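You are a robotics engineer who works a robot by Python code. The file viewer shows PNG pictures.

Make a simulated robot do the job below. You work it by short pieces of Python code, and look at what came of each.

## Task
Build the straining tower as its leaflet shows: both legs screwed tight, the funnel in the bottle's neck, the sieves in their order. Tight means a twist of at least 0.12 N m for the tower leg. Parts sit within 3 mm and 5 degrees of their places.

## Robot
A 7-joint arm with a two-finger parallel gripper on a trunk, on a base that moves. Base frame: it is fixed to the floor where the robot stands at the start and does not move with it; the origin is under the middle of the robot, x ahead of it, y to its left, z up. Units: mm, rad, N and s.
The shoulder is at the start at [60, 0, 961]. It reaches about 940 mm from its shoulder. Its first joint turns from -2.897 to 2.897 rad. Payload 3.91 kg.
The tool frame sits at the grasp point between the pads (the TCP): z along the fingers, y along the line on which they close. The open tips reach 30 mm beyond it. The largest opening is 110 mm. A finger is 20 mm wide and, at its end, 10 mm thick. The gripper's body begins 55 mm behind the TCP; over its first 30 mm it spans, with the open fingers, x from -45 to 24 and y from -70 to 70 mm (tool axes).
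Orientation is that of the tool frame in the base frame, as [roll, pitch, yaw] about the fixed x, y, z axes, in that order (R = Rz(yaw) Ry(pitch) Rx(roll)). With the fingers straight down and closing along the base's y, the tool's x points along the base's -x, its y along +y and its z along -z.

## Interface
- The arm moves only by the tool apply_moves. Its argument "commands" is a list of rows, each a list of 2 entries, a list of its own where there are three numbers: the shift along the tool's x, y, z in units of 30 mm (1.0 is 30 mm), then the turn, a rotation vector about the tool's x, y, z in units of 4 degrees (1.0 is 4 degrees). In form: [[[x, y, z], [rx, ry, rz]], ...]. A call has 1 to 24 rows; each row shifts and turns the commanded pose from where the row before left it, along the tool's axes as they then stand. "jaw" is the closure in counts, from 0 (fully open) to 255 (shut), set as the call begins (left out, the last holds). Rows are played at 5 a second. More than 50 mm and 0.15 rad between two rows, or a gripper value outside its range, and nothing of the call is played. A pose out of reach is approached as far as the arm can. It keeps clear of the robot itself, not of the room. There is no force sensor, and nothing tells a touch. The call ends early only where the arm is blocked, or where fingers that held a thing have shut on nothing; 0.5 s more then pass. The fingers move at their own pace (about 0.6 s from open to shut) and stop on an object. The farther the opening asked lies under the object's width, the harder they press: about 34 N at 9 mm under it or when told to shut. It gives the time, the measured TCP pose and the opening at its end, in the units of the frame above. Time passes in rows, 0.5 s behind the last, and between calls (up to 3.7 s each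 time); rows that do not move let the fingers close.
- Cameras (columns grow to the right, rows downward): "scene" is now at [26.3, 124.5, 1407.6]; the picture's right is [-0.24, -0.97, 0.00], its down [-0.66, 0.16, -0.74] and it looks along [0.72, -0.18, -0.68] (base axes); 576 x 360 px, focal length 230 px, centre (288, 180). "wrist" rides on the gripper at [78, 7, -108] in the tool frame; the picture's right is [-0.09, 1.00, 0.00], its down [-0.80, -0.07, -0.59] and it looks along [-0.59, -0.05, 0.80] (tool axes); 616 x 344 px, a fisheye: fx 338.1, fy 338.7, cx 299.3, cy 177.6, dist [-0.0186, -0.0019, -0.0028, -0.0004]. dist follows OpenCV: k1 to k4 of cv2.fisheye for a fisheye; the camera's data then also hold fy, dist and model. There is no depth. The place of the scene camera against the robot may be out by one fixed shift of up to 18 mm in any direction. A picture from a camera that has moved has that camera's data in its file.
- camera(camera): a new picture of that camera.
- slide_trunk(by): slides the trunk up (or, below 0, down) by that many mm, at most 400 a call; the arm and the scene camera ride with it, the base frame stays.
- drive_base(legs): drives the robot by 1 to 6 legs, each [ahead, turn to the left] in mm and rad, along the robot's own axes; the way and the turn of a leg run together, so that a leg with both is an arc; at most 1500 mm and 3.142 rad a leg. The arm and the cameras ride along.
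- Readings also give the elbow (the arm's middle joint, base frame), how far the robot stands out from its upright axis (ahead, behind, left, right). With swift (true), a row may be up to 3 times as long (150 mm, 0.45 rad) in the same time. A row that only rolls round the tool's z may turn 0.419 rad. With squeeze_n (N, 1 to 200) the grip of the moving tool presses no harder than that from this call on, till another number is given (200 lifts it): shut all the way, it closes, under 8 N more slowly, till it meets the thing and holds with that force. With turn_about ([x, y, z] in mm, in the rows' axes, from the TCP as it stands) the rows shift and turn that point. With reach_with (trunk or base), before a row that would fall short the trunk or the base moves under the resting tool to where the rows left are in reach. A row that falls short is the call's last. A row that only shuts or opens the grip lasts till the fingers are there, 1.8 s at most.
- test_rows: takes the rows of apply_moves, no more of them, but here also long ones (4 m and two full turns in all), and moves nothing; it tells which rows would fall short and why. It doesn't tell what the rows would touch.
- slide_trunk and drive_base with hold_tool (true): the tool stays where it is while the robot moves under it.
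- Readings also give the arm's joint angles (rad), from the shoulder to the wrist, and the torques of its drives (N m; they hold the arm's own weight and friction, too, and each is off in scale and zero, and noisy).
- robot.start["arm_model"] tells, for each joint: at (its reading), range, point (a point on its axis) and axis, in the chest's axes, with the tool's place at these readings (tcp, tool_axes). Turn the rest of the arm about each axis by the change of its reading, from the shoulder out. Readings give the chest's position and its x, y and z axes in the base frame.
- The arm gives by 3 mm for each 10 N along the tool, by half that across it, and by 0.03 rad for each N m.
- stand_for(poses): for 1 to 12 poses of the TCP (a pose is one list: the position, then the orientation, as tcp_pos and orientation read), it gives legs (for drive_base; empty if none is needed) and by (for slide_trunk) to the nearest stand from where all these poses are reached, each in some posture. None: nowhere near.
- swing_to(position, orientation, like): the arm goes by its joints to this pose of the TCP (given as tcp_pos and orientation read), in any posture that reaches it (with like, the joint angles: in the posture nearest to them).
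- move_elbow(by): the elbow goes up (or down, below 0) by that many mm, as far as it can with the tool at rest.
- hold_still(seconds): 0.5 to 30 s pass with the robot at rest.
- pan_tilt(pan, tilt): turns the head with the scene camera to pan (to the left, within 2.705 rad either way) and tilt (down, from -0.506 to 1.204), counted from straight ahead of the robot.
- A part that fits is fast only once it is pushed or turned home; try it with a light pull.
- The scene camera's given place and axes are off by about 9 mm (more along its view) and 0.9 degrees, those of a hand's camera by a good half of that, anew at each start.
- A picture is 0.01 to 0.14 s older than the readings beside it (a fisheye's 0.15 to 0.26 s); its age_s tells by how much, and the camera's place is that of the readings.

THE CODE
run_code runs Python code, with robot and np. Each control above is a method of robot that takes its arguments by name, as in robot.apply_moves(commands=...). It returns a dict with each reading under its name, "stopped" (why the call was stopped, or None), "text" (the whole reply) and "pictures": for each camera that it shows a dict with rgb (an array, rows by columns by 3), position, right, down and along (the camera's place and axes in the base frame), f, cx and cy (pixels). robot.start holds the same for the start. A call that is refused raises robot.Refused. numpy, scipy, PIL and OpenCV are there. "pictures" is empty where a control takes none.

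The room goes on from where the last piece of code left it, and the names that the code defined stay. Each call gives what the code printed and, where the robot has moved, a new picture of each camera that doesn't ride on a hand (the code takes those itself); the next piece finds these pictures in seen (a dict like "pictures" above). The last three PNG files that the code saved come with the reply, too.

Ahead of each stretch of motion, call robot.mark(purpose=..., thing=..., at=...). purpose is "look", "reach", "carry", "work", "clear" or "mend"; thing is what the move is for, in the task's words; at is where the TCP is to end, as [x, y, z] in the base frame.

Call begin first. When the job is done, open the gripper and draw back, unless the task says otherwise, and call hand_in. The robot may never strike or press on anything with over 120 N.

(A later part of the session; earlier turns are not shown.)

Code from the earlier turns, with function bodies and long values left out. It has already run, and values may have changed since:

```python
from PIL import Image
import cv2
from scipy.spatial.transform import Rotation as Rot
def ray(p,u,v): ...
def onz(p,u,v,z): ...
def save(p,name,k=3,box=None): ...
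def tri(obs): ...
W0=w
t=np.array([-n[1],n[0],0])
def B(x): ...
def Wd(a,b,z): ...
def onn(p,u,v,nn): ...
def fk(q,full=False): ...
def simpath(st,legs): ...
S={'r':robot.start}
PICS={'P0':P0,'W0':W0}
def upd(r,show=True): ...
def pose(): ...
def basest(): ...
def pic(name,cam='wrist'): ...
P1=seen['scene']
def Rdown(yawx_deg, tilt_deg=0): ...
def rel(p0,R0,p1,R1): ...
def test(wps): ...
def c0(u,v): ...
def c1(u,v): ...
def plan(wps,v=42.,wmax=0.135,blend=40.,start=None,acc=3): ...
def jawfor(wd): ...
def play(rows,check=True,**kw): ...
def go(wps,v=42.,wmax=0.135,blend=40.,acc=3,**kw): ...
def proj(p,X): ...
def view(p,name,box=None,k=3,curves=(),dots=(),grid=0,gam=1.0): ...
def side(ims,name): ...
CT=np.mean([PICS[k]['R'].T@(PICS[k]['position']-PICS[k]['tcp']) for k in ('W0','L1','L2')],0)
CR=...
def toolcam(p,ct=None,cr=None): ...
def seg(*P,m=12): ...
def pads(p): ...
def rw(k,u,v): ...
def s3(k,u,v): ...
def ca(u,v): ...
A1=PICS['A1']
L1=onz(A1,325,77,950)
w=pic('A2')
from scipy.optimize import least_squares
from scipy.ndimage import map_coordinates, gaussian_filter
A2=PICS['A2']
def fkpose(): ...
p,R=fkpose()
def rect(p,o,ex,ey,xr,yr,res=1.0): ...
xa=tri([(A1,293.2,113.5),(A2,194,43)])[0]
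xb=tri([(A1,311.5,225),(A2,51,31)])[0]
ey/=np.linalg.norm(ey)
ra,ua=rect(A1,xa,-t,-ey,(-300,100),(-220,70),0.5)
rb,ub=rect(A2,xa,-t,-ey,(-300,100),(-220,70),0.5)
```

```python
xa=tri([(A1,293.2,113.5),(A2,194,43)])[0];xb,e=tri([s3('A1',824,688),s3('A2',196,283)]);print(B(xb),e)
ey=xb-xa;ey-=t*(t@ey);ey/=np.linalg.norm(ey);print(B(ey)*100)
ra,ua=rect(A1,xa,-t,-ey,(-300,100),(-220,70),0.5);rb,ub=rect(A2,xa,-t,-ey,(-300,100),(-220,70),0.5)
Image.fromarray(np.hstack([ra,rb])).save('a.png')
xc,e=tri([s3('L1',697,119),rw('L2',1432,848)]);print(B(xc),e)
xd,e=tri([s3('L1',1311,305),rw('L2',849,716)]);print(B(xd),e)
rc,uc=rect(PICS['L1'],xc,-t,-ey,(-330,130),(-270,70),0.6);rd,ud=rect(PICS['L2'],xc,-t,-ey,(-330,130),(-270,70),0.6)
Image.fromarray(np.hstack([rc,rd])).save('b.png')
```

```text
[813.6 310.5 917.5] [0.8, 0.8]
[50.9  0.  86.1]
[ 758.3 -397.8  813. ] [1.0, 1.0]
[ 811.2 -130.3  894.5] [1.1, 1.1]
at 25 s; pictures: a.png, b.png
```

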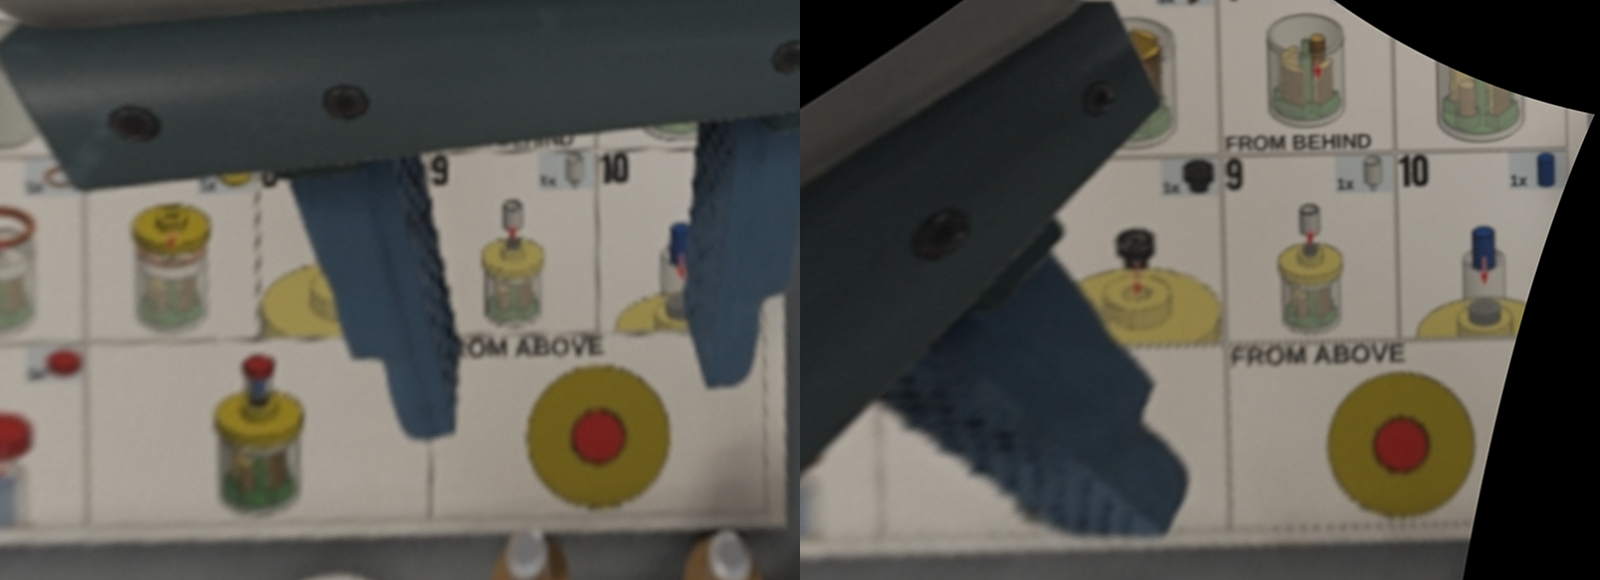

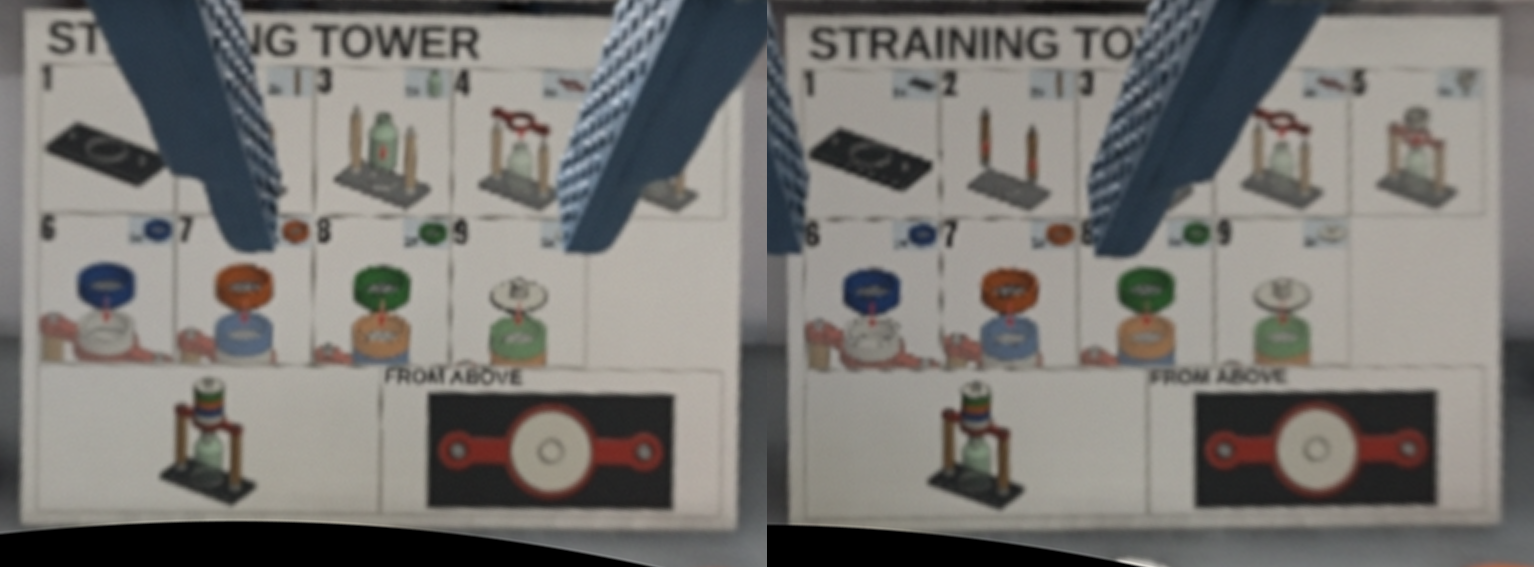

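```python
np.set_printoptions(precision=4,suppress=True)
PICS['P5']=seen['scene']
for k in ('L1','L2','P1','P2','P3','P4','P5'): print(k,B(PICS[k]['position']),PICS[k]['right'][2],PICS[k]['along'])
np.set_printoptions(precision=1,suppress=True)
def match(ra,rb,x,y,h=18,sr=30,blur=0):
    a=ra.astype(np.float32);b=rb.astype(np.float32)
    if blur: a=cv2.GaussianBlur(a,(0,0),blur)
    T=a[y-h:y+h+1,x-h:x+h+1];x0=max(0,x-h-sr);y0=max(0,y-h-sr)
    M=cv2.matchTemplate(b[y0:y+h+sr+1,x0:x+h+sr+1],T,cv2.TM_CCOEFF_NORMED);j,i=np.unravel_index(M.argmax(),M.shape)
    if i in(0,M.shape[1]-1) or j in (0,M.shape[0]-1): return None
    di=(M[j,i-1]-M[j,i+1])/(2*(M[j,i-1]+M[j,i+1]-2*M[j,i]));dj=(M[j-1,i]-M[j+1,i])/(2*(M[j-1,i]+M[j+1,i]-2*M[j,i]))
    return x0+i+di+h,y0+j+dj+h,M[j,i]
def luv(u,x,y): return [float(map_coordinates(u[...,c],[[y],[x]],order=1)[0]) for c in (0,1)]
OBS={}
for i,(x,y) in enumerate([(598,436),(585,347),(535,347),(513,215),(513,250),(513,315),(615,170),(562,175),(640,318)]):
    m=match(ra,rb,x,y,h=40 if i==0 else 18);print(np.round(m,2))
    if m and m[2]>.8: OBS['a%d'%i]={'A1':luv(ua,x,y),'A2':luv(ub,*m[:2])}
recs={k:rect(PICS[k],xc,-t,-ey,(-330,130),(-270,70),0.6) for k in ('P0','P1','P3','P4')}
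for i,(x,y) in enumerate([(551,451),(457,451),(645,451),(208,485),(208,405),(106,285),(243,290),(382,288),(518,335),(425,232),(150,230),(500,377),(517,125),(510,190),(330,42),(62,40),(70,145),(55,330)]):
    m=match(rc,rd,x,y,h=45 if i==0 else 24)
    if m and m[2]>.85: 
        o={'L1':luv(uc,x,y),'L2':luv(ud,*m[:2])}
        for k,(rr,uu) in recs.items():
            m2=match(rc,rr,x,y,h=45 if i==0 else 34,sr=60,blur=3)
            if m2 and m2[2]>.86: o[k]=luv(uu,*m2[:2])
        OBS['l%d'%i]=o;print(i,list(o))
OBS['pin1']={'A1':(324.7,76.6),'A2':(290.2,104)}
OBS['pin2']={'A1':(243,69.8),'A2':(281.5,8)}
OBS['hole']={'A1':(407.5,45.6),'A2':(300.2,133.8),'P0':ca(40,598)[1:]}
OBS['a0']['P0']=ca(352,300)[1:]
OBS['pin1']['P0']=ca(176,262)[1:];OBS['pin2']['P0']=ca(350,210)[1:]
OBS['rod']={'A1':s3('A1',24,94)[1:],'L2':rw('L2',92,878)[1:],'P0':ca(884,89)[1:]}
OBS['fun']={'A1':s3('A1',522,123)[1:],'L2':rw('L2',85,962)[1:],'P0':ca(633,278)[1:]}
OBS['lf2']={'A1':s3('A1',657,236)[1:],'L2':rw('L2',192,1000)[1:]}
for k,a,b in [('stud1',(1268,630),(1199,700)),('stud2',(1400,577),(1522,780)),('bottle mouth',(713,832),(159,439)),('orange',(892,822),(464,571)),('green',(750,718),(450,398)),('lid',(528,655),(357,234)),('blue',(810,392),(895,153)),('bridge',(968,370),(1148,219)),('ring',(794,600),(647,327)),('leafR',(748,535),(684,243)),('leafL',(236,692),(131,143))]:
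    OBS[k]={'P0':c0(*a)[1:],'P1':c1(*b)[1:]}
OBS['blue'].update(L1=s3('L1',314,278)[1:],L2=rw('L2',1675,700)[1:]);OBS['bridge'].update(L1=s3('L1',122,298)[1:])
OBS['leafR'].update(L1=s3('L1',465,65)[1:],L2=rw('L2',1603,885)[1:]);OBS['leafL'].update(L1=s3('L1',1381,8)[1:],A1=s3('A1',82,263)[1:])
FING=[(109.9,-1,10,183.7,134),(109.9,-1,-10,194,167.5),(109.9,1,10,417.5,117),(109.9,1,-10,413,152),(60.3,-1,10,232.3,129.5),(60.3,-1,-10,239.5,164.5),(60.3,1,10,365.8,119.5),(60.3,1,-10,364.5,155)]
def corr(p,d,e=np.zeros(6)):
    Rc=np.c_[p['right'],p['down'],p['along']];Rc=Rot.from_matrix(Rc).as_matrix()
    R=Rot.from_rotvec(e[3:]).as_matrix()@Rc@Rot.from_rotvec(d[3:6]).as_matrix()
    q=dict(p);q.update(position=p['position']+Rc@d[:3]+e[:3],right=R[:,0],down=R[:,1],along=R[:,2]);return q
HEAD={'P0':0.}
def ba(OBS,fing=1.0,sp=0.8,sr=0.0015,verbose=True):
    names=list(OBS);ks=sorted({k for o in OBS.values() for k in o})
    X0=np.array([tri([(PICS[k],*uv) for k,uv in OBS[nm].items()])[0] for nm in names])
    idx={k:[i for i,nm in enumerate(names) if k in OBS[nm]] for k in ks};uv={k:np.array([OBS[names[i]][k] for i in idx[k]]) for k in ks}
    sc=np.r_[[3,3,4],[.005]*3,[5,5,8],[.009]*3,[8,8,8],[1.,.5],np.concatenate([[1.2]*3+[.002]*3 if k[0]=='P' else [sp]*3+[sr]*3 for k in ks])]
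    m=len(sc)
    def cams(y):
        out={}
        for j,k in enumerate(ks):
            e=y[17+6*j:23+6*j].copy()
            if k[0]=='P': e[:3]+=Rot.from_euler('z',HEAD.get(k,1.81)).apply(y[12:15]);out[k]=corr(PICS[k],y[6:12],e)
            else: out[k]=corr(PICS[k],y[:6],e)
        return out
    F=np.array(FING)
    def res(x,parts=False):
        y=x[:m]*sc;X=X0+x[m:].reshape(-1,3);C=cams(y)
        rr={k:(proj(C[k],X[idx[k]])-uv[k]) for k in ks}
        fr=proj(corr(toolcam(W0),y[:6]),np.c_[F[:,2],F[:,1]*(F[:,0]/2+y[16]),np.full(len(F),30+y[15])])-F[:,3:]
        if parts: return y,X,C,rr,fr
        z=np.concatenate([rr[k].ravel()/.4 for k in ks]);z=np.sign(z)*np.sqrt(4*np.log1p(z*z/4))
        return np.r_[x[:m],z,fr.ravel()/1.0*fing]
    s=least_squares(res,np.zeros(m+X0.size),max_nfev=60)
    y,X,C,rr,fr=res(s.x,True);sd=np.sqrt(np.diag(np.linalg.pinv(s.jac.T@s.jac)))
    if verbose:
        u=np.r_[1,1,1,1e3,1e3,1e3]
        print('cost',s.cost,'wrist',y[:6]*u,'+-',(sd[:m]*sc)[:6]*u,'tool',CT+CR@y[:3],'\nscene',y[6:12]*u,y[12:15],'tip',y[15:17],'fing rms',fr.std(),fr.mean(0))
        for j,k in enumerate(ks): print(k,y[17+6*j:23+6*j]*u,'med',np.median(np.abs(rr[k])).round(2),[names[idx[k][i]] for i in range(len(idx[k])) if np.abs(rr[k][i]).max()>1.5])
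    return y,dict(zip(names,X)),C,dict(zip(names,sd[m:].reshape(-1,3)))
for fg in (0,1):
    y,X,C,SD=ba(OBS,fg)
    for k in ('pin1','pin2','hole','leafR','leafL','lf2','stud1','stud2','fun','blue'): print(k,B(X[k]),SD[k])
```

```text
L1 [ 433.5422 -305.8985 1120.1   ] 0.0528 [ 0.931   0.1704 -0.323 ]
L2 [ 429.3383 -156.2368 1120.3   ] 0.0511 [ 0.9336  0.1553 -0.3228]
P1 [  94.9037 -352.3323 1412.    ] 0.0 [ 0.6767  0.3562 -0.6444]
P2 [  94.8062 -352.3101 1412.    ] -0.0001 [ 0.6769  0.356  -0.6443]
P3 [  89.2164 -195.667  1412.    ] 0.0001 [ 0.6834  0.3433 -0.6443]
P4 [  89.7927 -195.3879 1559.1   ] 0.0002 [ 0.6828  0.3439 -0.6446]
P5 [  89.2695 -195.8842 1562.2   ] 0.0 [ 0.683   0.344  -0.6443]
[600.9 444.3   1. ]
[586.1 354.    0.9]
[534.6 354.2   0.9]
[510.1 219.3   1. ]
[510.6 255.6   1. ]
[511.4 321.9   1. ]
[614.5 172.8   0.9]
[559.9 178.3   1. ]
[642.6 323.2   0.9]
0 ['L1', 'L2', 'P0', 'P1', 'P3', 'P4']
1 ['L1', 'L2', 'P0', 'P1', 'P3', 'P4']
2 ['L1', 'L2', 'P0', 'P1', 'P3', 'P4']
3 ['L1', 'L2', 'P0', 'P1', 'P3', 'P4']
4 ['L1', 'L2', 'P0', 'P1', 'P3', 'P4']
5 ['L1', 'L2', 'P0', 'P1', 'P4']
6 ['L1', 'L2', 'P0', 'P4']
7 ['L1', 'L2', 'P0', 'P1', 'P3', 'P4']
8 ['L1', 'L2', 'P0', 'P4']
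9 ['L1', 'L2', 'P0', 'P1', 'P3', 'P4']
10 ['L1', 'L2', 'P0', 'P1', 'P4']
11 ['L1', 'L2', 'P0', 'P4']
12 ['L1', 'L2', 'P0', 'P4']
13 ['L1', 'L2', 'P0', 'P1', 'P3', 'P4']
14 ['L1', 'L2']
15 ['L1', 'L2']
16 ['L1', 'L2', 'P0', 'P1', 'P4']
17 ['L1', 'L2', 'P0', 'P1', 'P4']
cost 52.664760727208645 wrist [ -4.3   0.7  -3.3 -10.7   3.   -4.9] +- [0.9 1.8 2.1 2.7 2.4 2.5] tool [  80.3    1.8 -112.1] 
scene [-4.5  3.7  1.2 -0.1 -1.7 -9.9] [-3.   0.5 -7.5] tip [-0. -0.] fing rms 9.244808003617496 [ 8.5 -9.4]
A1 [ 0.1 -0.1  0.2 -0.  -1.2 -0.3] med 0.04 []
A2 [ 0.2 -0.  -0.3  0.3  0.5  0.6] med 0.03 []
L1 [-0.2  0.3 -0.4 -4.5 -0.9  4.8] med 0.06 []
L2 [-0.  -0.4  0.6  4.3  1.4 -4.6] med 0.09 []
P0 [-0.3  0.1 -0.3 -0.6  1.3 -0. ] med 0.08 []
P1 [-0.4 -0.4 -0.2 -0.   0.8 -1.1] med 0.05 []
P3 [ 0.1  0.4 -0.1  0.5 -0.1  0.9] med 0.06 []
P4 [ 0.3  0.2  0.4  0.4 -1.5  0.6] med 0.05 []
pin1 [653.7 334.3 939.6] [0.9 1.  3.2]
pin2 [653.1 279.8 940. ] [0.9 0.9 3.2]
hole [655.5 435.7 797.9] [1.2 1.5 3.9]
leafR [ 738.3 -514.8  776.5] [3.3 2.  3.3]
leafL [730.1 -86.8 780.3] [1.8 1.4 2.7]
lf2 [721.1 227.4 782.9] [1.4 1.1 3.1]
stud1 [ 464.9 -759.3  791.4] [4.4 3.8 4.9]
stud2 [ 463.3 -896.2  794. ] [5.3 5.4 5.6]
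fun [652.8 204.9 868.2] [1.2 1.1 2.8]
blue [ 862.  -670.9  796.4] [4.8 2.9 3.6]
cost 71.96703523468662 wrist [ -0.6  -3.6  -0.6 -10.2   6.6  -8. ] +- [0.4 0.7 1.2 2.5 2.1 1.8] tool [  81.8    5.6 -107.3] 
scene [ -6.    5.    4.   -0.1  -5.4 -14.7] [ -3.2  -1.3 -11.6] tip [-1.1  0.6] fing rms 0.606918843269833 [ 0.3 -0.1]
A1 [-0.2 -2.3  0.3 -1.7 -1.5 -0.7] med 0.06 []
A2 [ 1.   2.4 -0.1  1.9  0.3  0.5] med 0.04 []
L1 [-0.2  0.5 -0.5 -4.5 -0.8  5.3] med 0.06 []
L2 [-0.5 -0.8  0.4  3.8  1.9 -4.6] med 0.1 []
P0 [-0.4  0.2 -0.3 -1.   1.1  0.2] med 0.09 []
P1 [-0.1 -0.2 -0.1  0.4  0.6 -0.7] med 0.05 []
P3 [ 0.1  0.3 -0.1  0.4 -0.   0.7] med 0.05 []
P4 [ 0.2  0.2  0.3  0.3 -0.9  0.6] med 0.05 []
pin1 [650.9 335.9 933.9] [0.7 0.9 1.9]
pin2 [650.5 281.  934.2] [0.7 0.7 1.9]
hole [652.  437.1 793. ] [0.9 1.5 2.8]
leafR [ 738.7 -508.6  774. ] [2.9 1.7 2.7]
leafL [728.  -83.4 777.4] [1.4 1.1 1.7]
lf2 [718.2 229.2 778.8] [1.2 1.  1.9]
stud1 [ 468.5 -753.2  789.1] [4.  3.6 4.6]
stud2 [ 467.6 -889.   791.9] [4.9 5.2 5.3]
fun [650.2 206.5 863.9] [0.9 0.8 1.6]
blue [ 862.1 -662.7  794.2] [4.3 2.5 3.1]
at 25 s; pictures: none, as the robot has not moved
```

```python
def pic(name,cam='wrist',skip=3,avg=4):
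    for i in range(skip): robot.camera(camera=cam)
    ps=[robot.camera(camera=cam)['pictures'][cam] for i in range(avg)]
    p=ps[-1];p['rgb']=np.mean([q['rgb'] for q in ps],0).round().astype(np.uint8)
    p['tcp'],p['R']=pose();p['width']=S['r']['width'];p['fk']=fkpose();PICS[name]=p
    if cam=='scene': HEAD[name]=S['r']['robot x, y, heading'][2]
    return p
A3=pic('A3')
print(A3['position']-A2['position'],(A3['right']-A2['right'])*1000)
for x,y_ in [(300,133),(194,43),(66,97),(40,200),(540,40),(410,152),(478,55),(183,277)]:
    print(np.round(np.array(match(A2['rgb'],A3['rgb'],x,y_,h=12,sr=6))-[x,y_,0],2).tolist())
```

```text
[0. 0. 0.] [0. 0. 0.]
[-0.0, -0.01, 1.0]
[-0.0, 0.01, 1.0]
[0.0, -0.02, 1.0]
[-0.01, 0.02, 1.0]
[0.03, 0.02, 1.0]
[-0.02, 0.0, 1.0]
[-0.0, -0.03, 1.0]
[0.02, -0.01, 0.99]
at 25 s; pictures: none, as the robot has not moved
```

```python
r=go([(Wd(650,338,985),Rdown(0))],jaw=jawfor(40))
A4=pic('A4');print(B(A4['fk'][0]),A4['R'].T@(A4['position']-A4['tcp']));view(A4,'w.png',k=3,grid=20)
for k in ('A1','A3'): print(PICS[k]['R'].T@(PICS[k]['position']-PICS[k]['tcp']))
```

```text
t 27.8 stop None tcpB [649.2 339.1 984.4] zB [   -0.     1. -1000.] yawx 0.2 w 40.1 
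  q [1.157, 1.021, 0.543, 1.03, -0.49, 1.208, -2.218] tau [-1.44, -23.29, 4.98, -7.3, 0.03, -0.09, -0.01]
[651.2 339.2 984.3] [  78.9    7.3 -108.3]
[  80.2    5.8 -109.9]
[  78.     7.  -107.9]
at 28 s; pictures: scene, w.png
```

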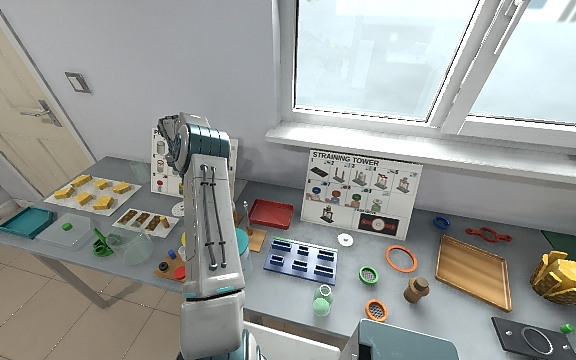

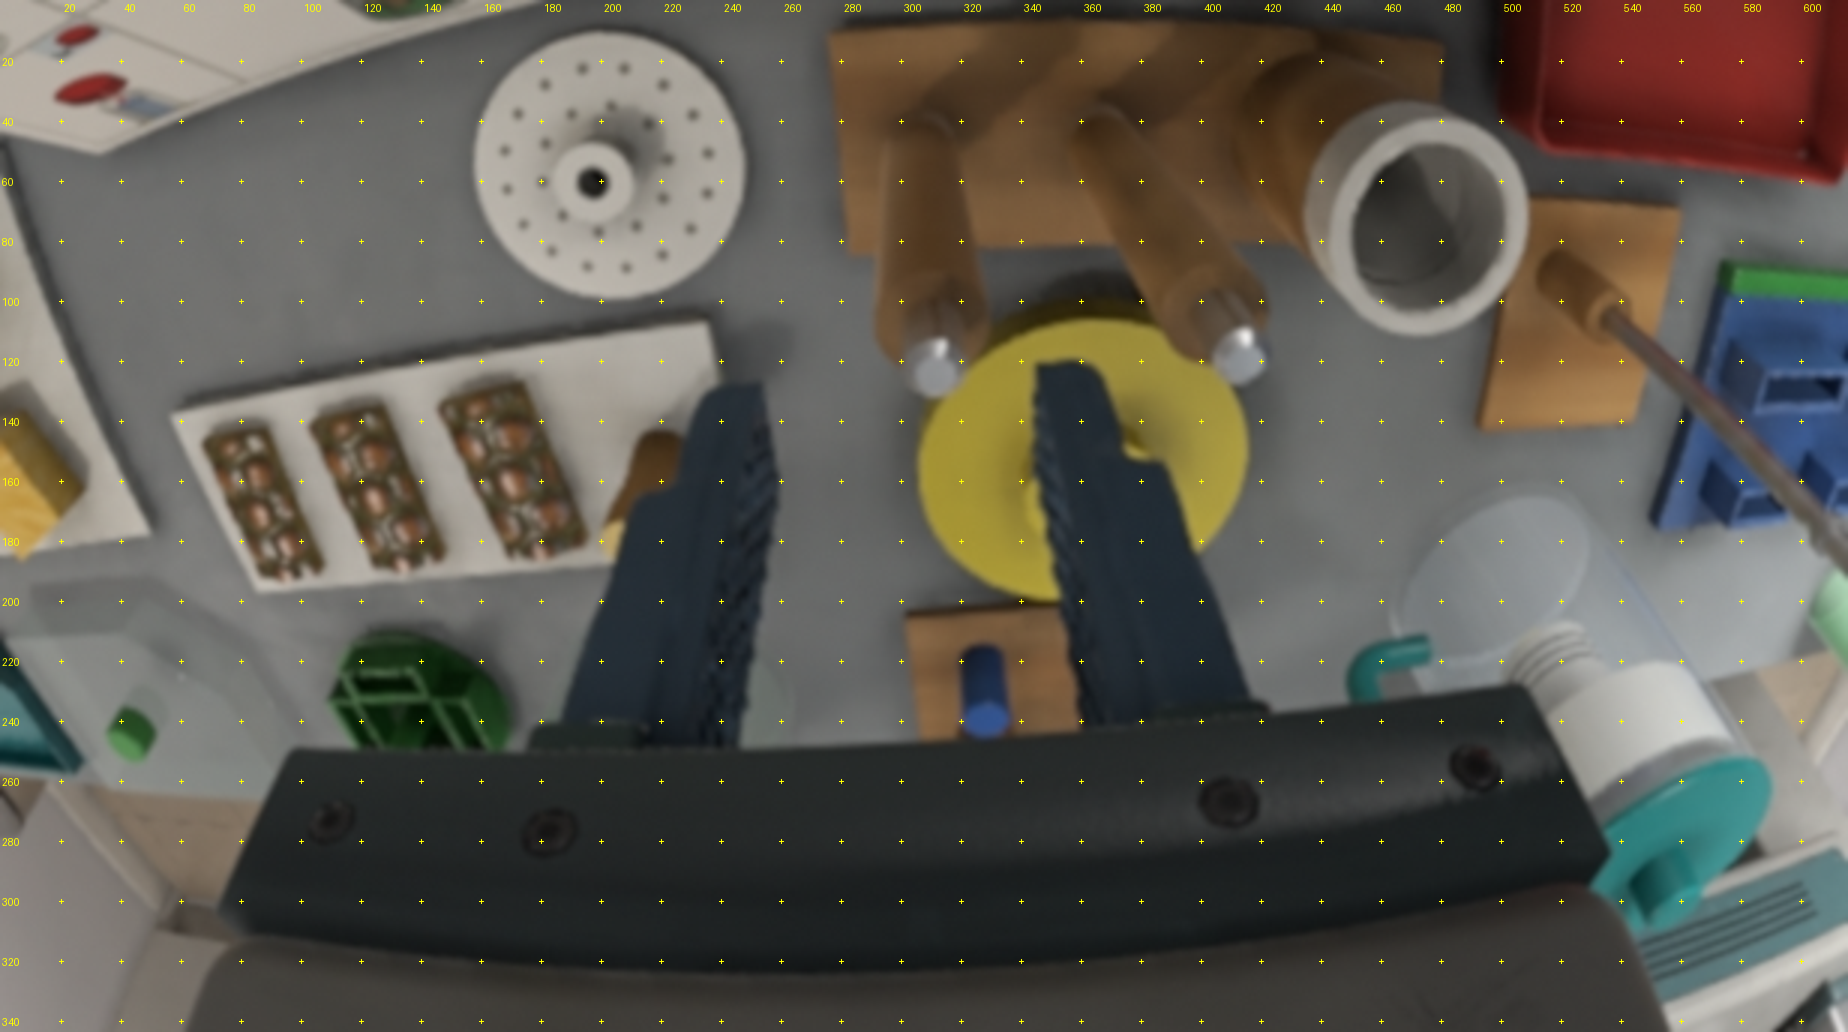

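```python
def dark(p,u,v,r=3):
    g=p['rgb'].astype(float).mean(2)
    for it in range(3):
        yy,xx=np.mgrid[-r:r+.01:.5,-r:r+.01:.5];a=map_coordinates(g,[yy+v,xx+u],order=1);m=xx**2+yy**2<=r*r
        wgt=np.maximum(np.percentile(a[m],60)-a,0)*m;u+=(wgt*xx).sum()/wgt.sum();v+=(wgt*yy).sum()/wgt.sum()
    return u,v
OBS['pin1']['A4']=(311.3,124);OBS['pin2']['A4']=(413,118.7);OBS['hole']['A4']=dark(A4,197.3,60.7,8)
OBS['hole']['A1']=dark(A1,407.5,45.6,7);OBS['hole']['A2']=dark(A3,300.2,133.8,7)
OBS['fun']['A4']=s3('A4',1427,226)[1:]
OBS['bcap']={'A2':s3('A2',1543,123)[1:],'A4':s3('A4',987,720)[1:]}
OBS['rk1']={'A2':(258.3,65.8),'A4':s3('A4',829,35)[1:]}
OBS['rk2']={'A2':(333,60.5),'A4':s3('A4',848,255)[1:]}
OBS['tr1']={'A2':s3('A2',1057,315)[1:],'A4':s3('A4',708,321)[1:]}
OBS['tr2']={'A1':s3('A1',1684,117)[1:],'A4':s3('A4',170,415)[1:]}
OBS['lf3']={'A1':s3('A1',1589,339)[1:],'A4':s3('A4',102,154)[1:]}
OBS['bd']={'A1':s3('A1',225,61)[1:],'A4':s3('A4',1681,208)[1:]}
OBS['bd2']={'A2':s3('A2',1429,165)[1:],'A4':s3('A4',907,618)[1:]}
FING+=[(40.1,-1,10,253.8,127),(40.1,1,10,345,121.3)]
import inspect
STALE={'L1':3,'L2':3,'A1':2}
def ba(OBS,fing=1.0,sp=0.8,sr=0.0015,verbose=True):
    names=list(OBS);ks=sorted({k for o in OBS.values() for k in o})
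    X0=np.array([tri([(PICS[k],*uv) for k,uv in OBS[nm].items()])[0] for nm in names])
    idx={k:[i for i,nm in enumerate(names) if k in OBS[nm]] for k in ks};uv={k:np.array([OBS[names[i]][k] for i in idx[k]]) for k in ks}
    sc=np.r_[[3,3,4],[.006]*3,[5,5,8],[.009]*3,[8,8,8],[1.,.5],np.concatenate([[1.2]*3+[.002]*3 if k[0]=='P' else np.array([sp]*3+[sr]*3)*STALE.get(k,1) for k in ks])]
    m=len(sc)
    def cams(y):
        out={}
        for j,k in enumerate(ks):
            e=y[17+6*j:23+6*j].copy()
            if k[0]=='P': e[:3]+=Rot.from_euler('z',HEAD.get(k,1.81)).apply(y[12:15]);out[k]=corr(PICS[k],y[6:12],e)
            else: out[k]=corr(PICS[k],y[:6],e)
        return out
    F=np.array(FING)
    def res(x,parts=False):
        y=x[:m]*sc;X=X0+x[m:].reshape(-1,3);C=cams(y)
        rr={k:(proj(C[k],X[idx[k]])-uv[k]) for k in ks}
        fr=proj(corr(toolcam(W0),y[:6]),np.c_[F[:,2],F[:,1]*(F[:,0]/2+y[16]),np.full(len(F),30+y[15])])-F[:,3:]
        if parts: return y,X,C,rr,fr
        z=np.concatenate([rr[k].ravel()/.4 for k in ks]);z=np.sign(z)*np.sqrt(4*np.log1p(z*z/4))
        return np.r_[x[:m],z,fr.ravel()/1.0*fing]
    s=least_squares(res,np.zeros(m+X0.size),max_nfev=60)
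    y,X,C,rr,fr=res(s.x,True);sd=np.sqrt(np.diag(np.linalg.pinv(s.jac.T@s.jac)))
    if verbose:
        u=np.r_[1,1,1,1e3,1e3,1e3]
        print('cost',s.cost,'wrist',y[:6]*u,'+-',(sd[:m]*sc)[:6]*u,'tool',CT+CR@y[:3],'\nscene',y[6:12]*u,y[12:15],'tip',y[15:17],'fing rms',fr.std(),fr.mean(0))
        for j,k in enumerate(ks): print(k,y[17+6*j:23+6*j]*u,'med',np.median(np.abs(rr[k])).round(2),[names[idx[k][i]] for i in range(len(idx[k])) if np.abs(rr[k][i]).max()>1.5])
    return y,dict(zip(names,X)),C,dict(zip(names,sd[m:].reshape(-1,3)))
ks=('W0','L1','L2','A1','A3','A4')
CT=np.mean([PICS[k]['R'].T@(PICS[k]['position']-PICS[k]['tcp']) for k in ks],0);print(CT)
CR=Rot.from_matrix([PICS[k]['R'].T@np.c_[PICS[k]['right'],PICS[k]['down'],PICS[k]['along']] for k in ks]).mean().as_matrix()
for fg in (0,1):
    y,X,C,SD=ba(OBS,fg)
    for k in ('pin1','pin2','hole','leafR','leafL','lf2','lf3','rk1','rk2','stud1','stud2','fun','blue'): print(k,B(X[k]),SD[k])
```

```text
[  78.7    6.3 -108.8]
cost 34.99168086206548 wrist [ -1.6  -0.5  -4.  -10.    4.7  -5.8] +- [0.7 1.9 2.4 2.6 2.4 3. ] tool [  81.7    5.  -111.7] 
scene [ -6.1   3.9   1.8  -1.5  -2.9 -12. ] [-1.9 -1.  -8.2] tip [-0. -0.] fing rms 4.751491686908105 [ 2.  -6.1]
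A1 [-0.3 -3.1 -0.3 -2.3 -1.4 -1.2] med 0.05 []
A2 [-0.5  0.8 -0.3  0.8  0.7  0.8] med 0.03 []
A4 [ 0.7 -0.2  0.3  0.1 -0.4 -0.3] med 0.06 []
L1 [-0.7 -0.3  0.  -5.2 -2.5  8.5] med 0.02 []
L2 [-0.2 -0.3  1.9  4.7  2.5 -5.8] med 0.04 []
P0 [-0.4  0.2 -0.3 -0.5  1.1 -0.3] med 0.08 []
P1 [-0.3 -0.1 -0.1  0.1  0.6 -0.5] med 0.05 []
P3 [ 0.1  0.3 -0.1  0.4 -0.1  0.7] med 0.05 []
P4 [ 0.3  0.2  0.2  0.3 -1.1  0.6] med 0.05 []
pin1 [649.8 333.4 941.6] [0.7 0.7 3.1]
pin2 [649.6 279.4 941.2] [0.7 0.7 3.1]
hole [651.7 434.1 800.1] [0.9 1.2 3.8]
leafR [ 736.1 -509.9  778.4] [3.6 2.9 3.9]
leafL [726.  -84.7 782.4] [1.9 1.6 3.2]
lf2 [716.8 227.5 785.8] [1.2 1.  3.6]
lf3 [705.9 643.4 787.3] [1.6 3.8 4.8]
rk1 [687.2 357.4 791.6] [0.9 0.9 4.1]
rk2 [613.1 359.4 786. ] [1.  0.9 4.2]
stud1 [ 465.5 -754.4  792.7] [4.7 4.6 5.4]
stud2 [ 464.4 -891.   795. ] [5.6 6.1 6.1]
fun [649.3 205.3 870.3] [0.8 0.9 3.2]
blue [ 858.9 -664.2  798.4] [5.1 3.9 4.3]
cost 41.316179351276475 wrist [-0.7 -3.5 -0.6 -9.7  5.4 -5.8] +- [0.3 0.7 1.2 2.5 2.  2.2] tool [  82.     5.9 -107.3] 
scene [ -6.1   4.4   4.7  -1.9  -3.8 -13.3] [ -2.   -1.1 -11. ] tip [-0.6  0.7] fing rms 0.4774918094458374 [ 0.1 -0. ]
A1 [ 0.3 -4.3 -0.3 -3.1 -1.7 -1. ] med 0.04 []
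A2 [ 0.2  0.9 -0.3  0.8  0.2  0.7] med 0.03 []
A4 [ 0.1  0.1  0.3  0.3  0.1 -0.4] med 0.07 []
L1 [-1.6 -0.5 -0.3 -6.1 -1.8  9.2] med 0.02 []
L2 [-1.3 -0.9  1.3  3.7  2.7 -5.3] med 0.05 []
P0 [-0.3  0.2 -0.2 -0.6  1.  -0.1] med 0.07 []
P1 [-0.2 -0.1 -0.1  0.2  0.5 -0.4] med 0.05 []
P3 [ 0.1  0.2 -0.1  0.3 -0.1  0.6] med 0.05 []
P4 [ 0.2  0.2  0.1  0.2 -0.8  0.6] med 0.04 []
pin1 [649.6 332.9 937.2] [0.6 0.6 1.5]
pin2 [649.4 278.9 936.8] [0.6 0.6 1.5]
hole [651.3 433.6 795.7] [0.8 1.1 2.4]
leafR [ 736.5 -508.3  775. ] [3.2 2.7 3.1]
leafL [725.7 -84.3 778.9] [1.6 1.5 1.9]
lf2 [716.4 227.1 781.9] [1.  0.9 2.1]
lf3 [705.5 643.2 782.5] [1.3 3.7 3.7]
rk1 [686.9 356.9 787.1] [0.7 0.9 2.8]
rk2 [612.8 358.8 781.6] [0.9 0.8 2.9]
stud1 [ 467.1 -752.5  789.3] [4.3 4.4 5. ]
stud2 [ 466.3 -888.9  791.6] [5.2 5.9 5.7]
fun [649.1 204.9 866.1] [0.7 0.8 1.6]
blue [ 859.1 -661.8  795. ] [4.7 3.7 3.6]
at 28 s; pictures: none, as the robot has not moved
```

```python
CAL=y.copy()
def cw(p): return corr(p,CAL[:6])
def cs(p,h=1.81): return corr(p,CAL[6:12],np.r_[Rot.from_euler('z',h).apply(CAL[12:15]),0,0,0])
def circ(c,r,R=np.eye(3),m=60):
    a=np.linspace(0,2*np.pi,m);return np.array(c)+r*(np.outer(np.cos(a),R[:,0])+np.outer(np.sin(a),R[:,1]))
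def legc(p,x): return [proj(p,circ([x[0],x[1],z],r)) for z,r in ((937.3,3.8),(921,10.3),(787,10.3),(921,5))]
ims=[]
for k,bx in (('A1',(225,5,345,95)),('A2',(260,20,320,120)),('A4',(280,25,430,140))):
    p=C[k]
    if k=='A2': p=dict(p,rgb=A3['rgb'])
    ims.append(view(p,None,bx,5.5,legc(p,X['pin1'])+legc(p,X['pin2']),gam=.7))
side(ims,'a.png')
view(A4,'b.png',(280,20,520,140),7,gam=.7,grid=10)
```

```text
at 28 s; pictures: a.png, b.png
```

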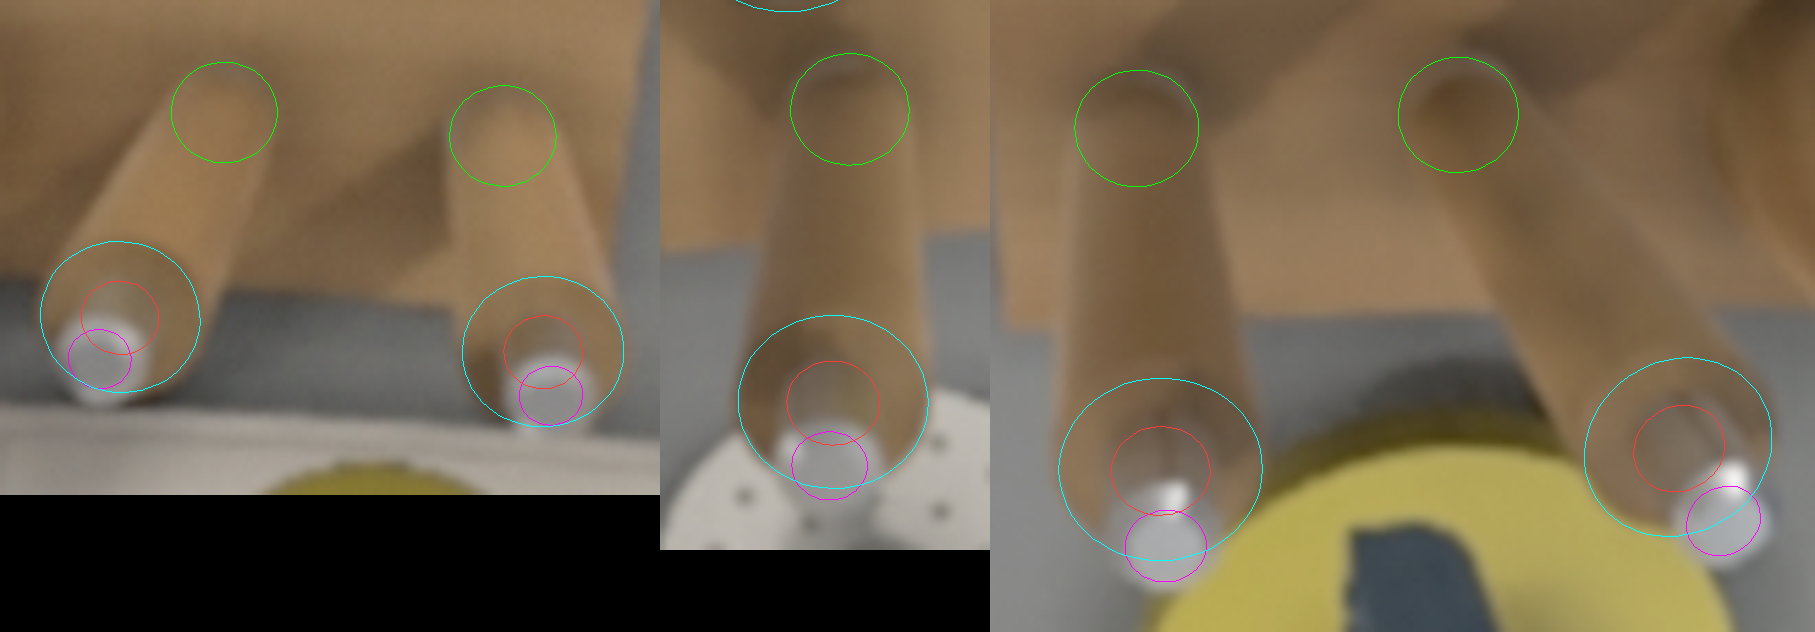

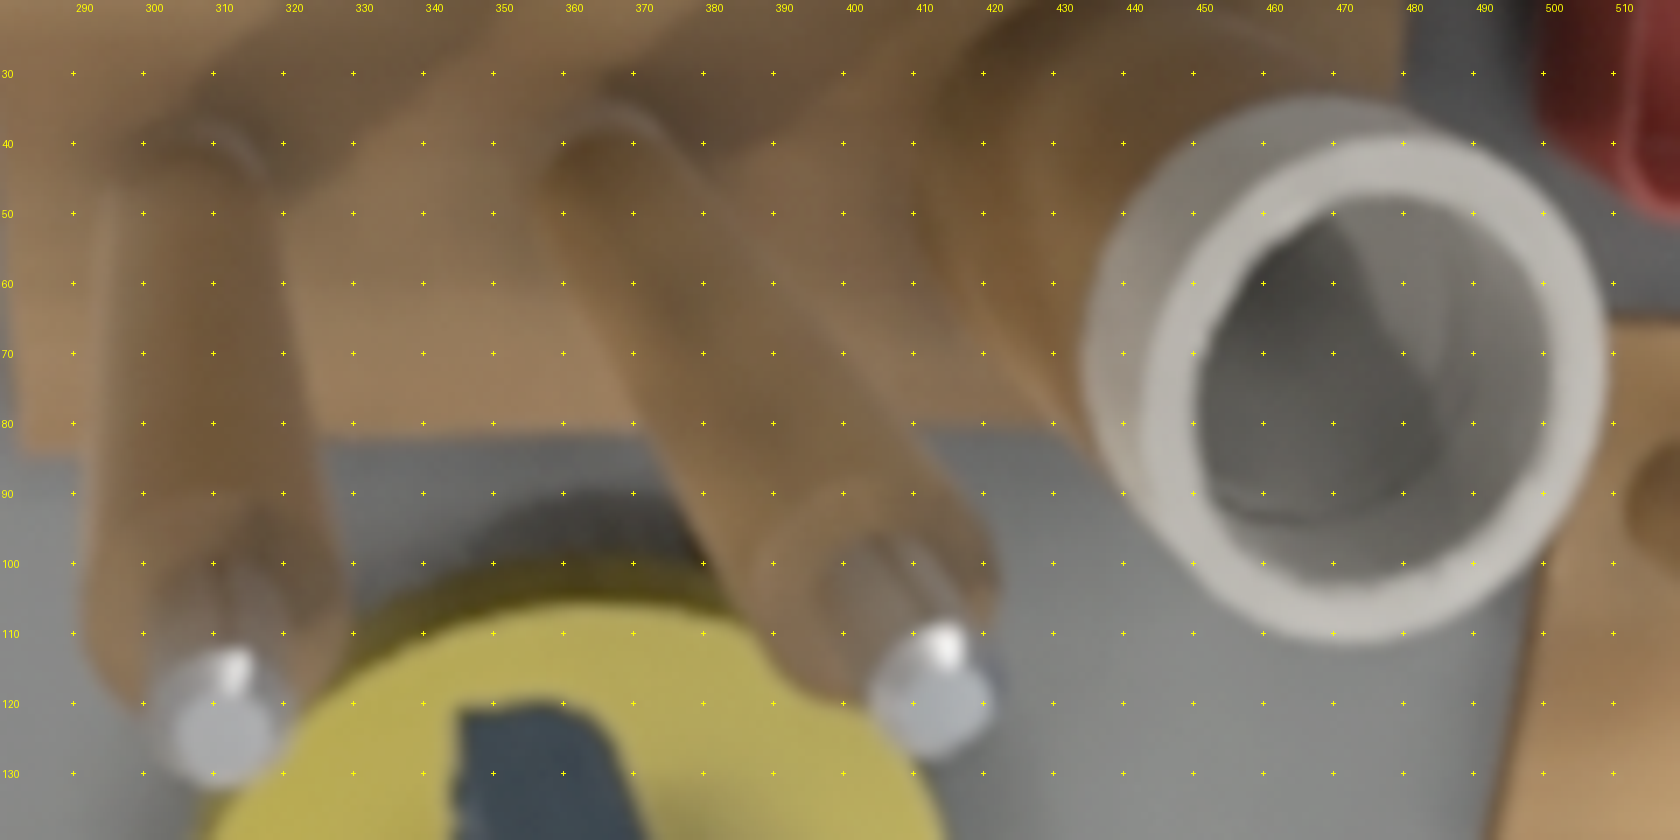

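```python
Lg=X['pin1'];LEG2=X['pin2'].copy();FUN=X['fun'].copy()
robot.mark(purpose='reach',thing='tower leg',at=[float(Lg[0]),float(Lg[1]),910])
r=go([(np.r_[Lg[:2],965],Rdown(0)),(np.r_[Lg[:2],910],Rdown(0))],v=25,blend=10)
A5=pic('A5')
def tcpc(p):
    Rc=Rot.from_matrix(np.c_[p['right'],p['down'],p['along']]).as_matrix();R=Rc@CR.T;return p['position']-R@CT,R
print(B(A5['fk'][0]),B(tcpc(A5)[0]))
def tc(p): return corr(toolcam(p),CAL[:6])
def legt(p,z0=-27.5,x=0,y_=0): return [proj(tc(p),circ([x,y_,z0+z],r)) for z,r in ((0,3.8),(16,11),(152,11))]
view(A5,'w.png',(200,40,420,260),4.5,legt(A5),grid=10,gam=.7)
```

```text
t 29.4 stop None tcpB [650.7 332.5 909.4] zB [   -0.     1. -1000.] yawx 0.1 w 40.1 
  q [1.169, 1.112, 0.536, 1.077, -0.545, 1.082, -2.189] tau [-1.4, -24.1, 4.12, -6.42, 0.06, -0.27, 0.09]
[652.4 334.7 910.7] [649.5 332.1 908.7]
at 29 s; pictures: scene, w.png
```

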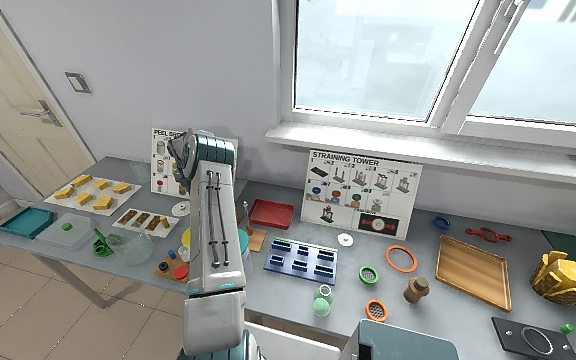

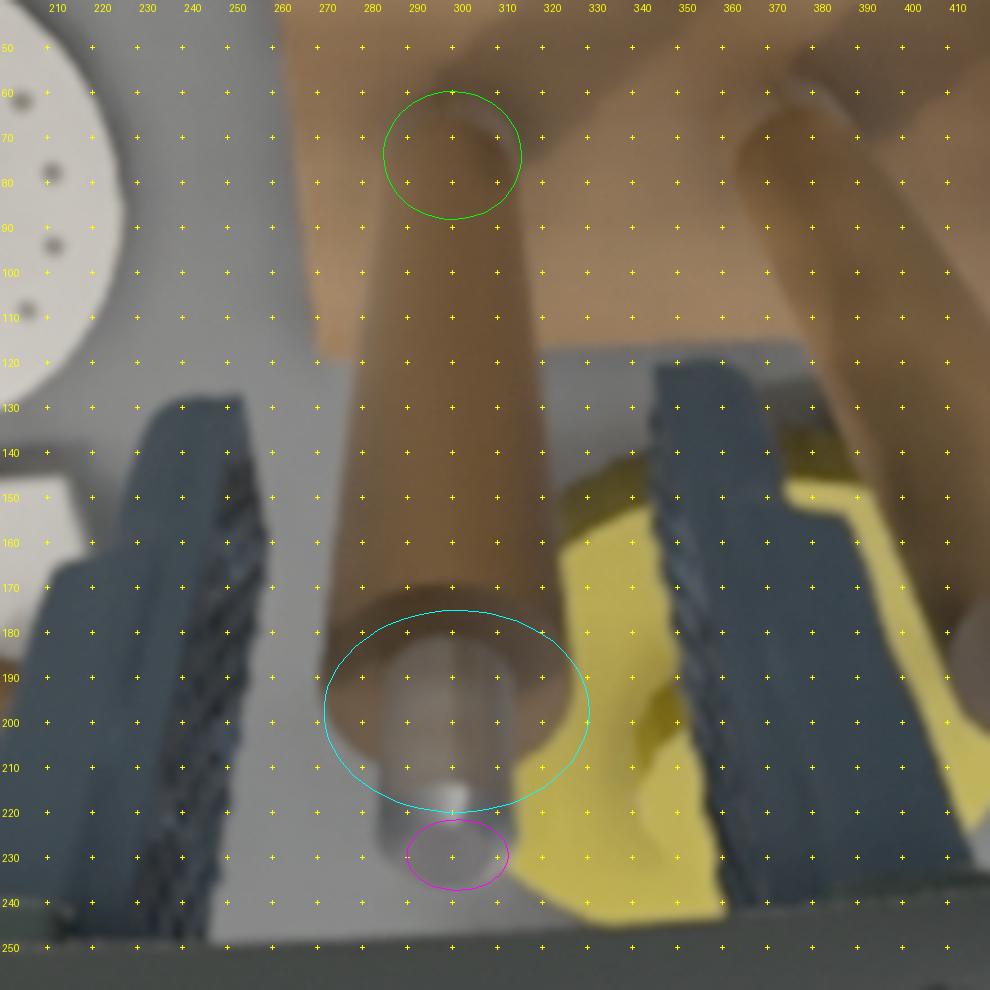

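```python
Z0=[[0,0,0],[0,0,0]]
r=upd(robot.apply_moves(commands=[Z0],jaw=255,squeeze_n=20))
A6=pic('A6')
robot.mark(purpose='carry',thing='tower leg',at=Wd(466,-889,930).tolist())
p,R=pose()
if 17<r['width']<25:
    r=go([(p+[0,0,90],R),(Wd(600,250,1120),Rdown(-10)),(Wd(540,-100,1125),Rdown(-60)),(Wd(480,-440,1080),Rdown(-120))],blend=60)
A7=pic('A7')
side([view(q,None,(240,40,360,260),4.5,legt(q),grid=10,gam=.7) for q in (A6,A7)],'w.png');view(A7,'a.png',k=2.5,grid=20)
print(basest())
```

```text
t 30.7 stop None tcpB [650.6 332.6 909.1] zB [   -2.    -1. -1000.] yawx -0.3 w 21.3 
  q [1.169, 1.114, 0.534, 1.075, -0.543, 1.086, -2.185] tau [-1.45, -23.82, 4.53, -6.16, 0.19, -0.07, -0.08]
t 36.7 stop None tcpB [ 482.3 -440.1 1077.5] zB [    7.     4. -1000.] yawx -119.9 w 21.3 
  q [2.375, 0.412, -0.019, 1.74, 0.017, 0.991, -1.859] tau [-2.24, -17.08, 0.48, -7.07, 0.01, -0.2, 0.11]
(np.float64(132.49840363692635), np.float64(-138.85306274499726), 1.5863)
at 37 s; pictures: scene, w.png, a.png
```

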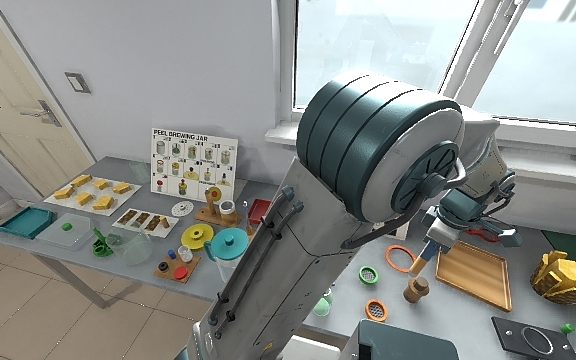

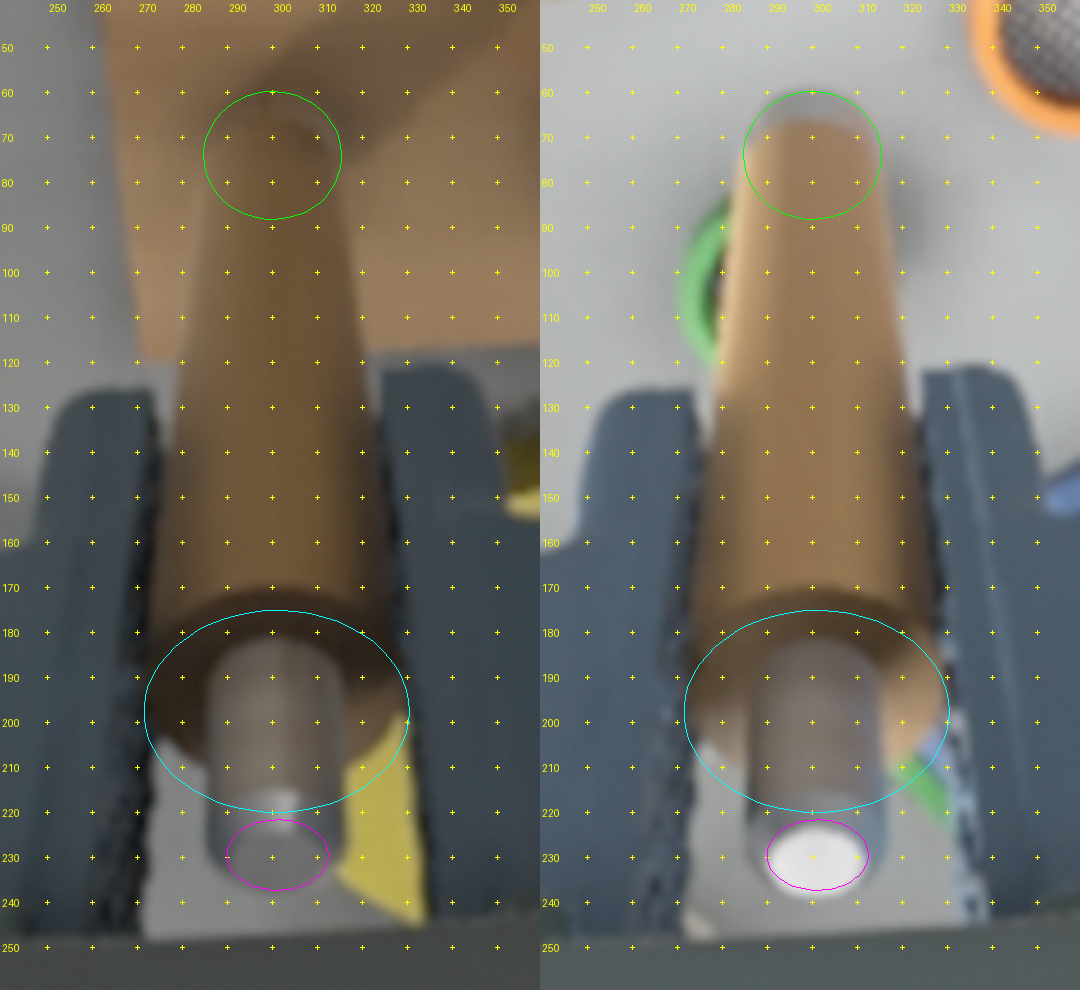

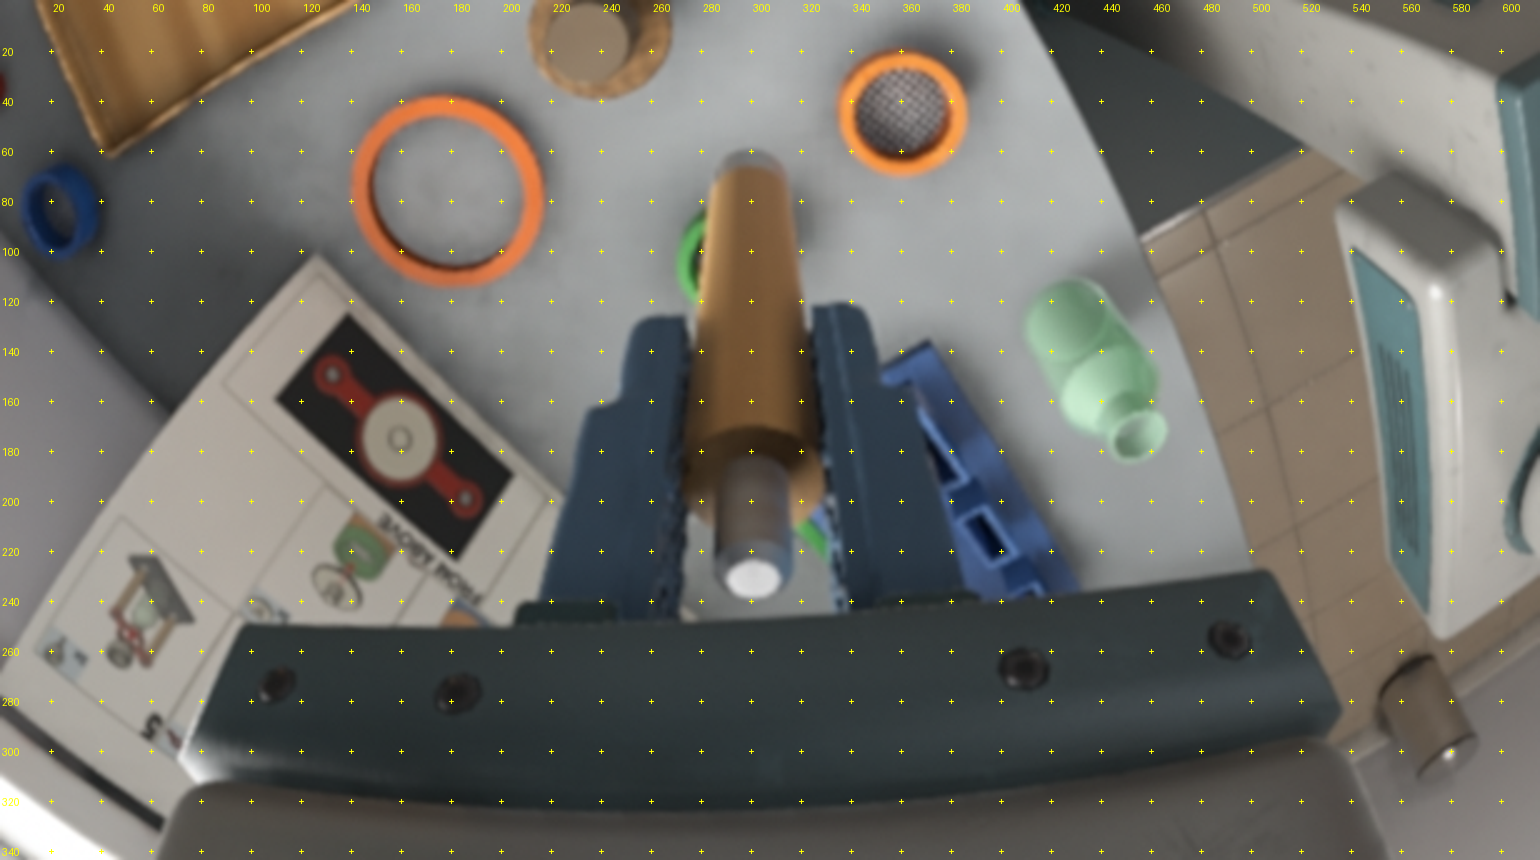

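```python
x,e=tri([(cw(A7),235,16),(cs(P1),*c1(717,415)[1:])]);print('mill',B(x),e)
if x[2]<925:
    r=upd(robot.drive_base(legs=[[-410,0]]));print(basest())
    B0=pic('B0')
    r=go([(Wd(455,-900,965),Rdown(-120))])
    B1=pic('B1');view(B0,'a.png',k=2.5,grid=20);view(B1,'w.png',k=3,grid=20)
```

```text
mill [ 512.7 -498.5  872.5] [0.3, 0.3]
t 39.3 stop None tcpB [ 493.4 -840.9 1078. ] zB [    4.     4. -1000.] yawx -119.5 w 21.3 
  q [2.374, 0.41, -0.019, 1.74, 0.016, 0.99, -1.857] tau [-1.77, -16.47, 0.27, -7.19, 0.02, -0.27, 0.05]
(np.float64(143.98021657056935), np.float64(-547.2767373425368), 1.5933)
t 41.6 stop None tcpB [ 453.9 -899.   964.8] zB [    7.    -2. -1000.] yawx -120.2 w 21.3 
  q [2.334, 0.628, -0.248, 1.772, 0.216, 0.763, -2.142] tau [-1.78, -18.69, -0.94, -5.97, 0.15, -0.22, 0.04]
at 42 s; pictures: scene, a.png, w.png
```

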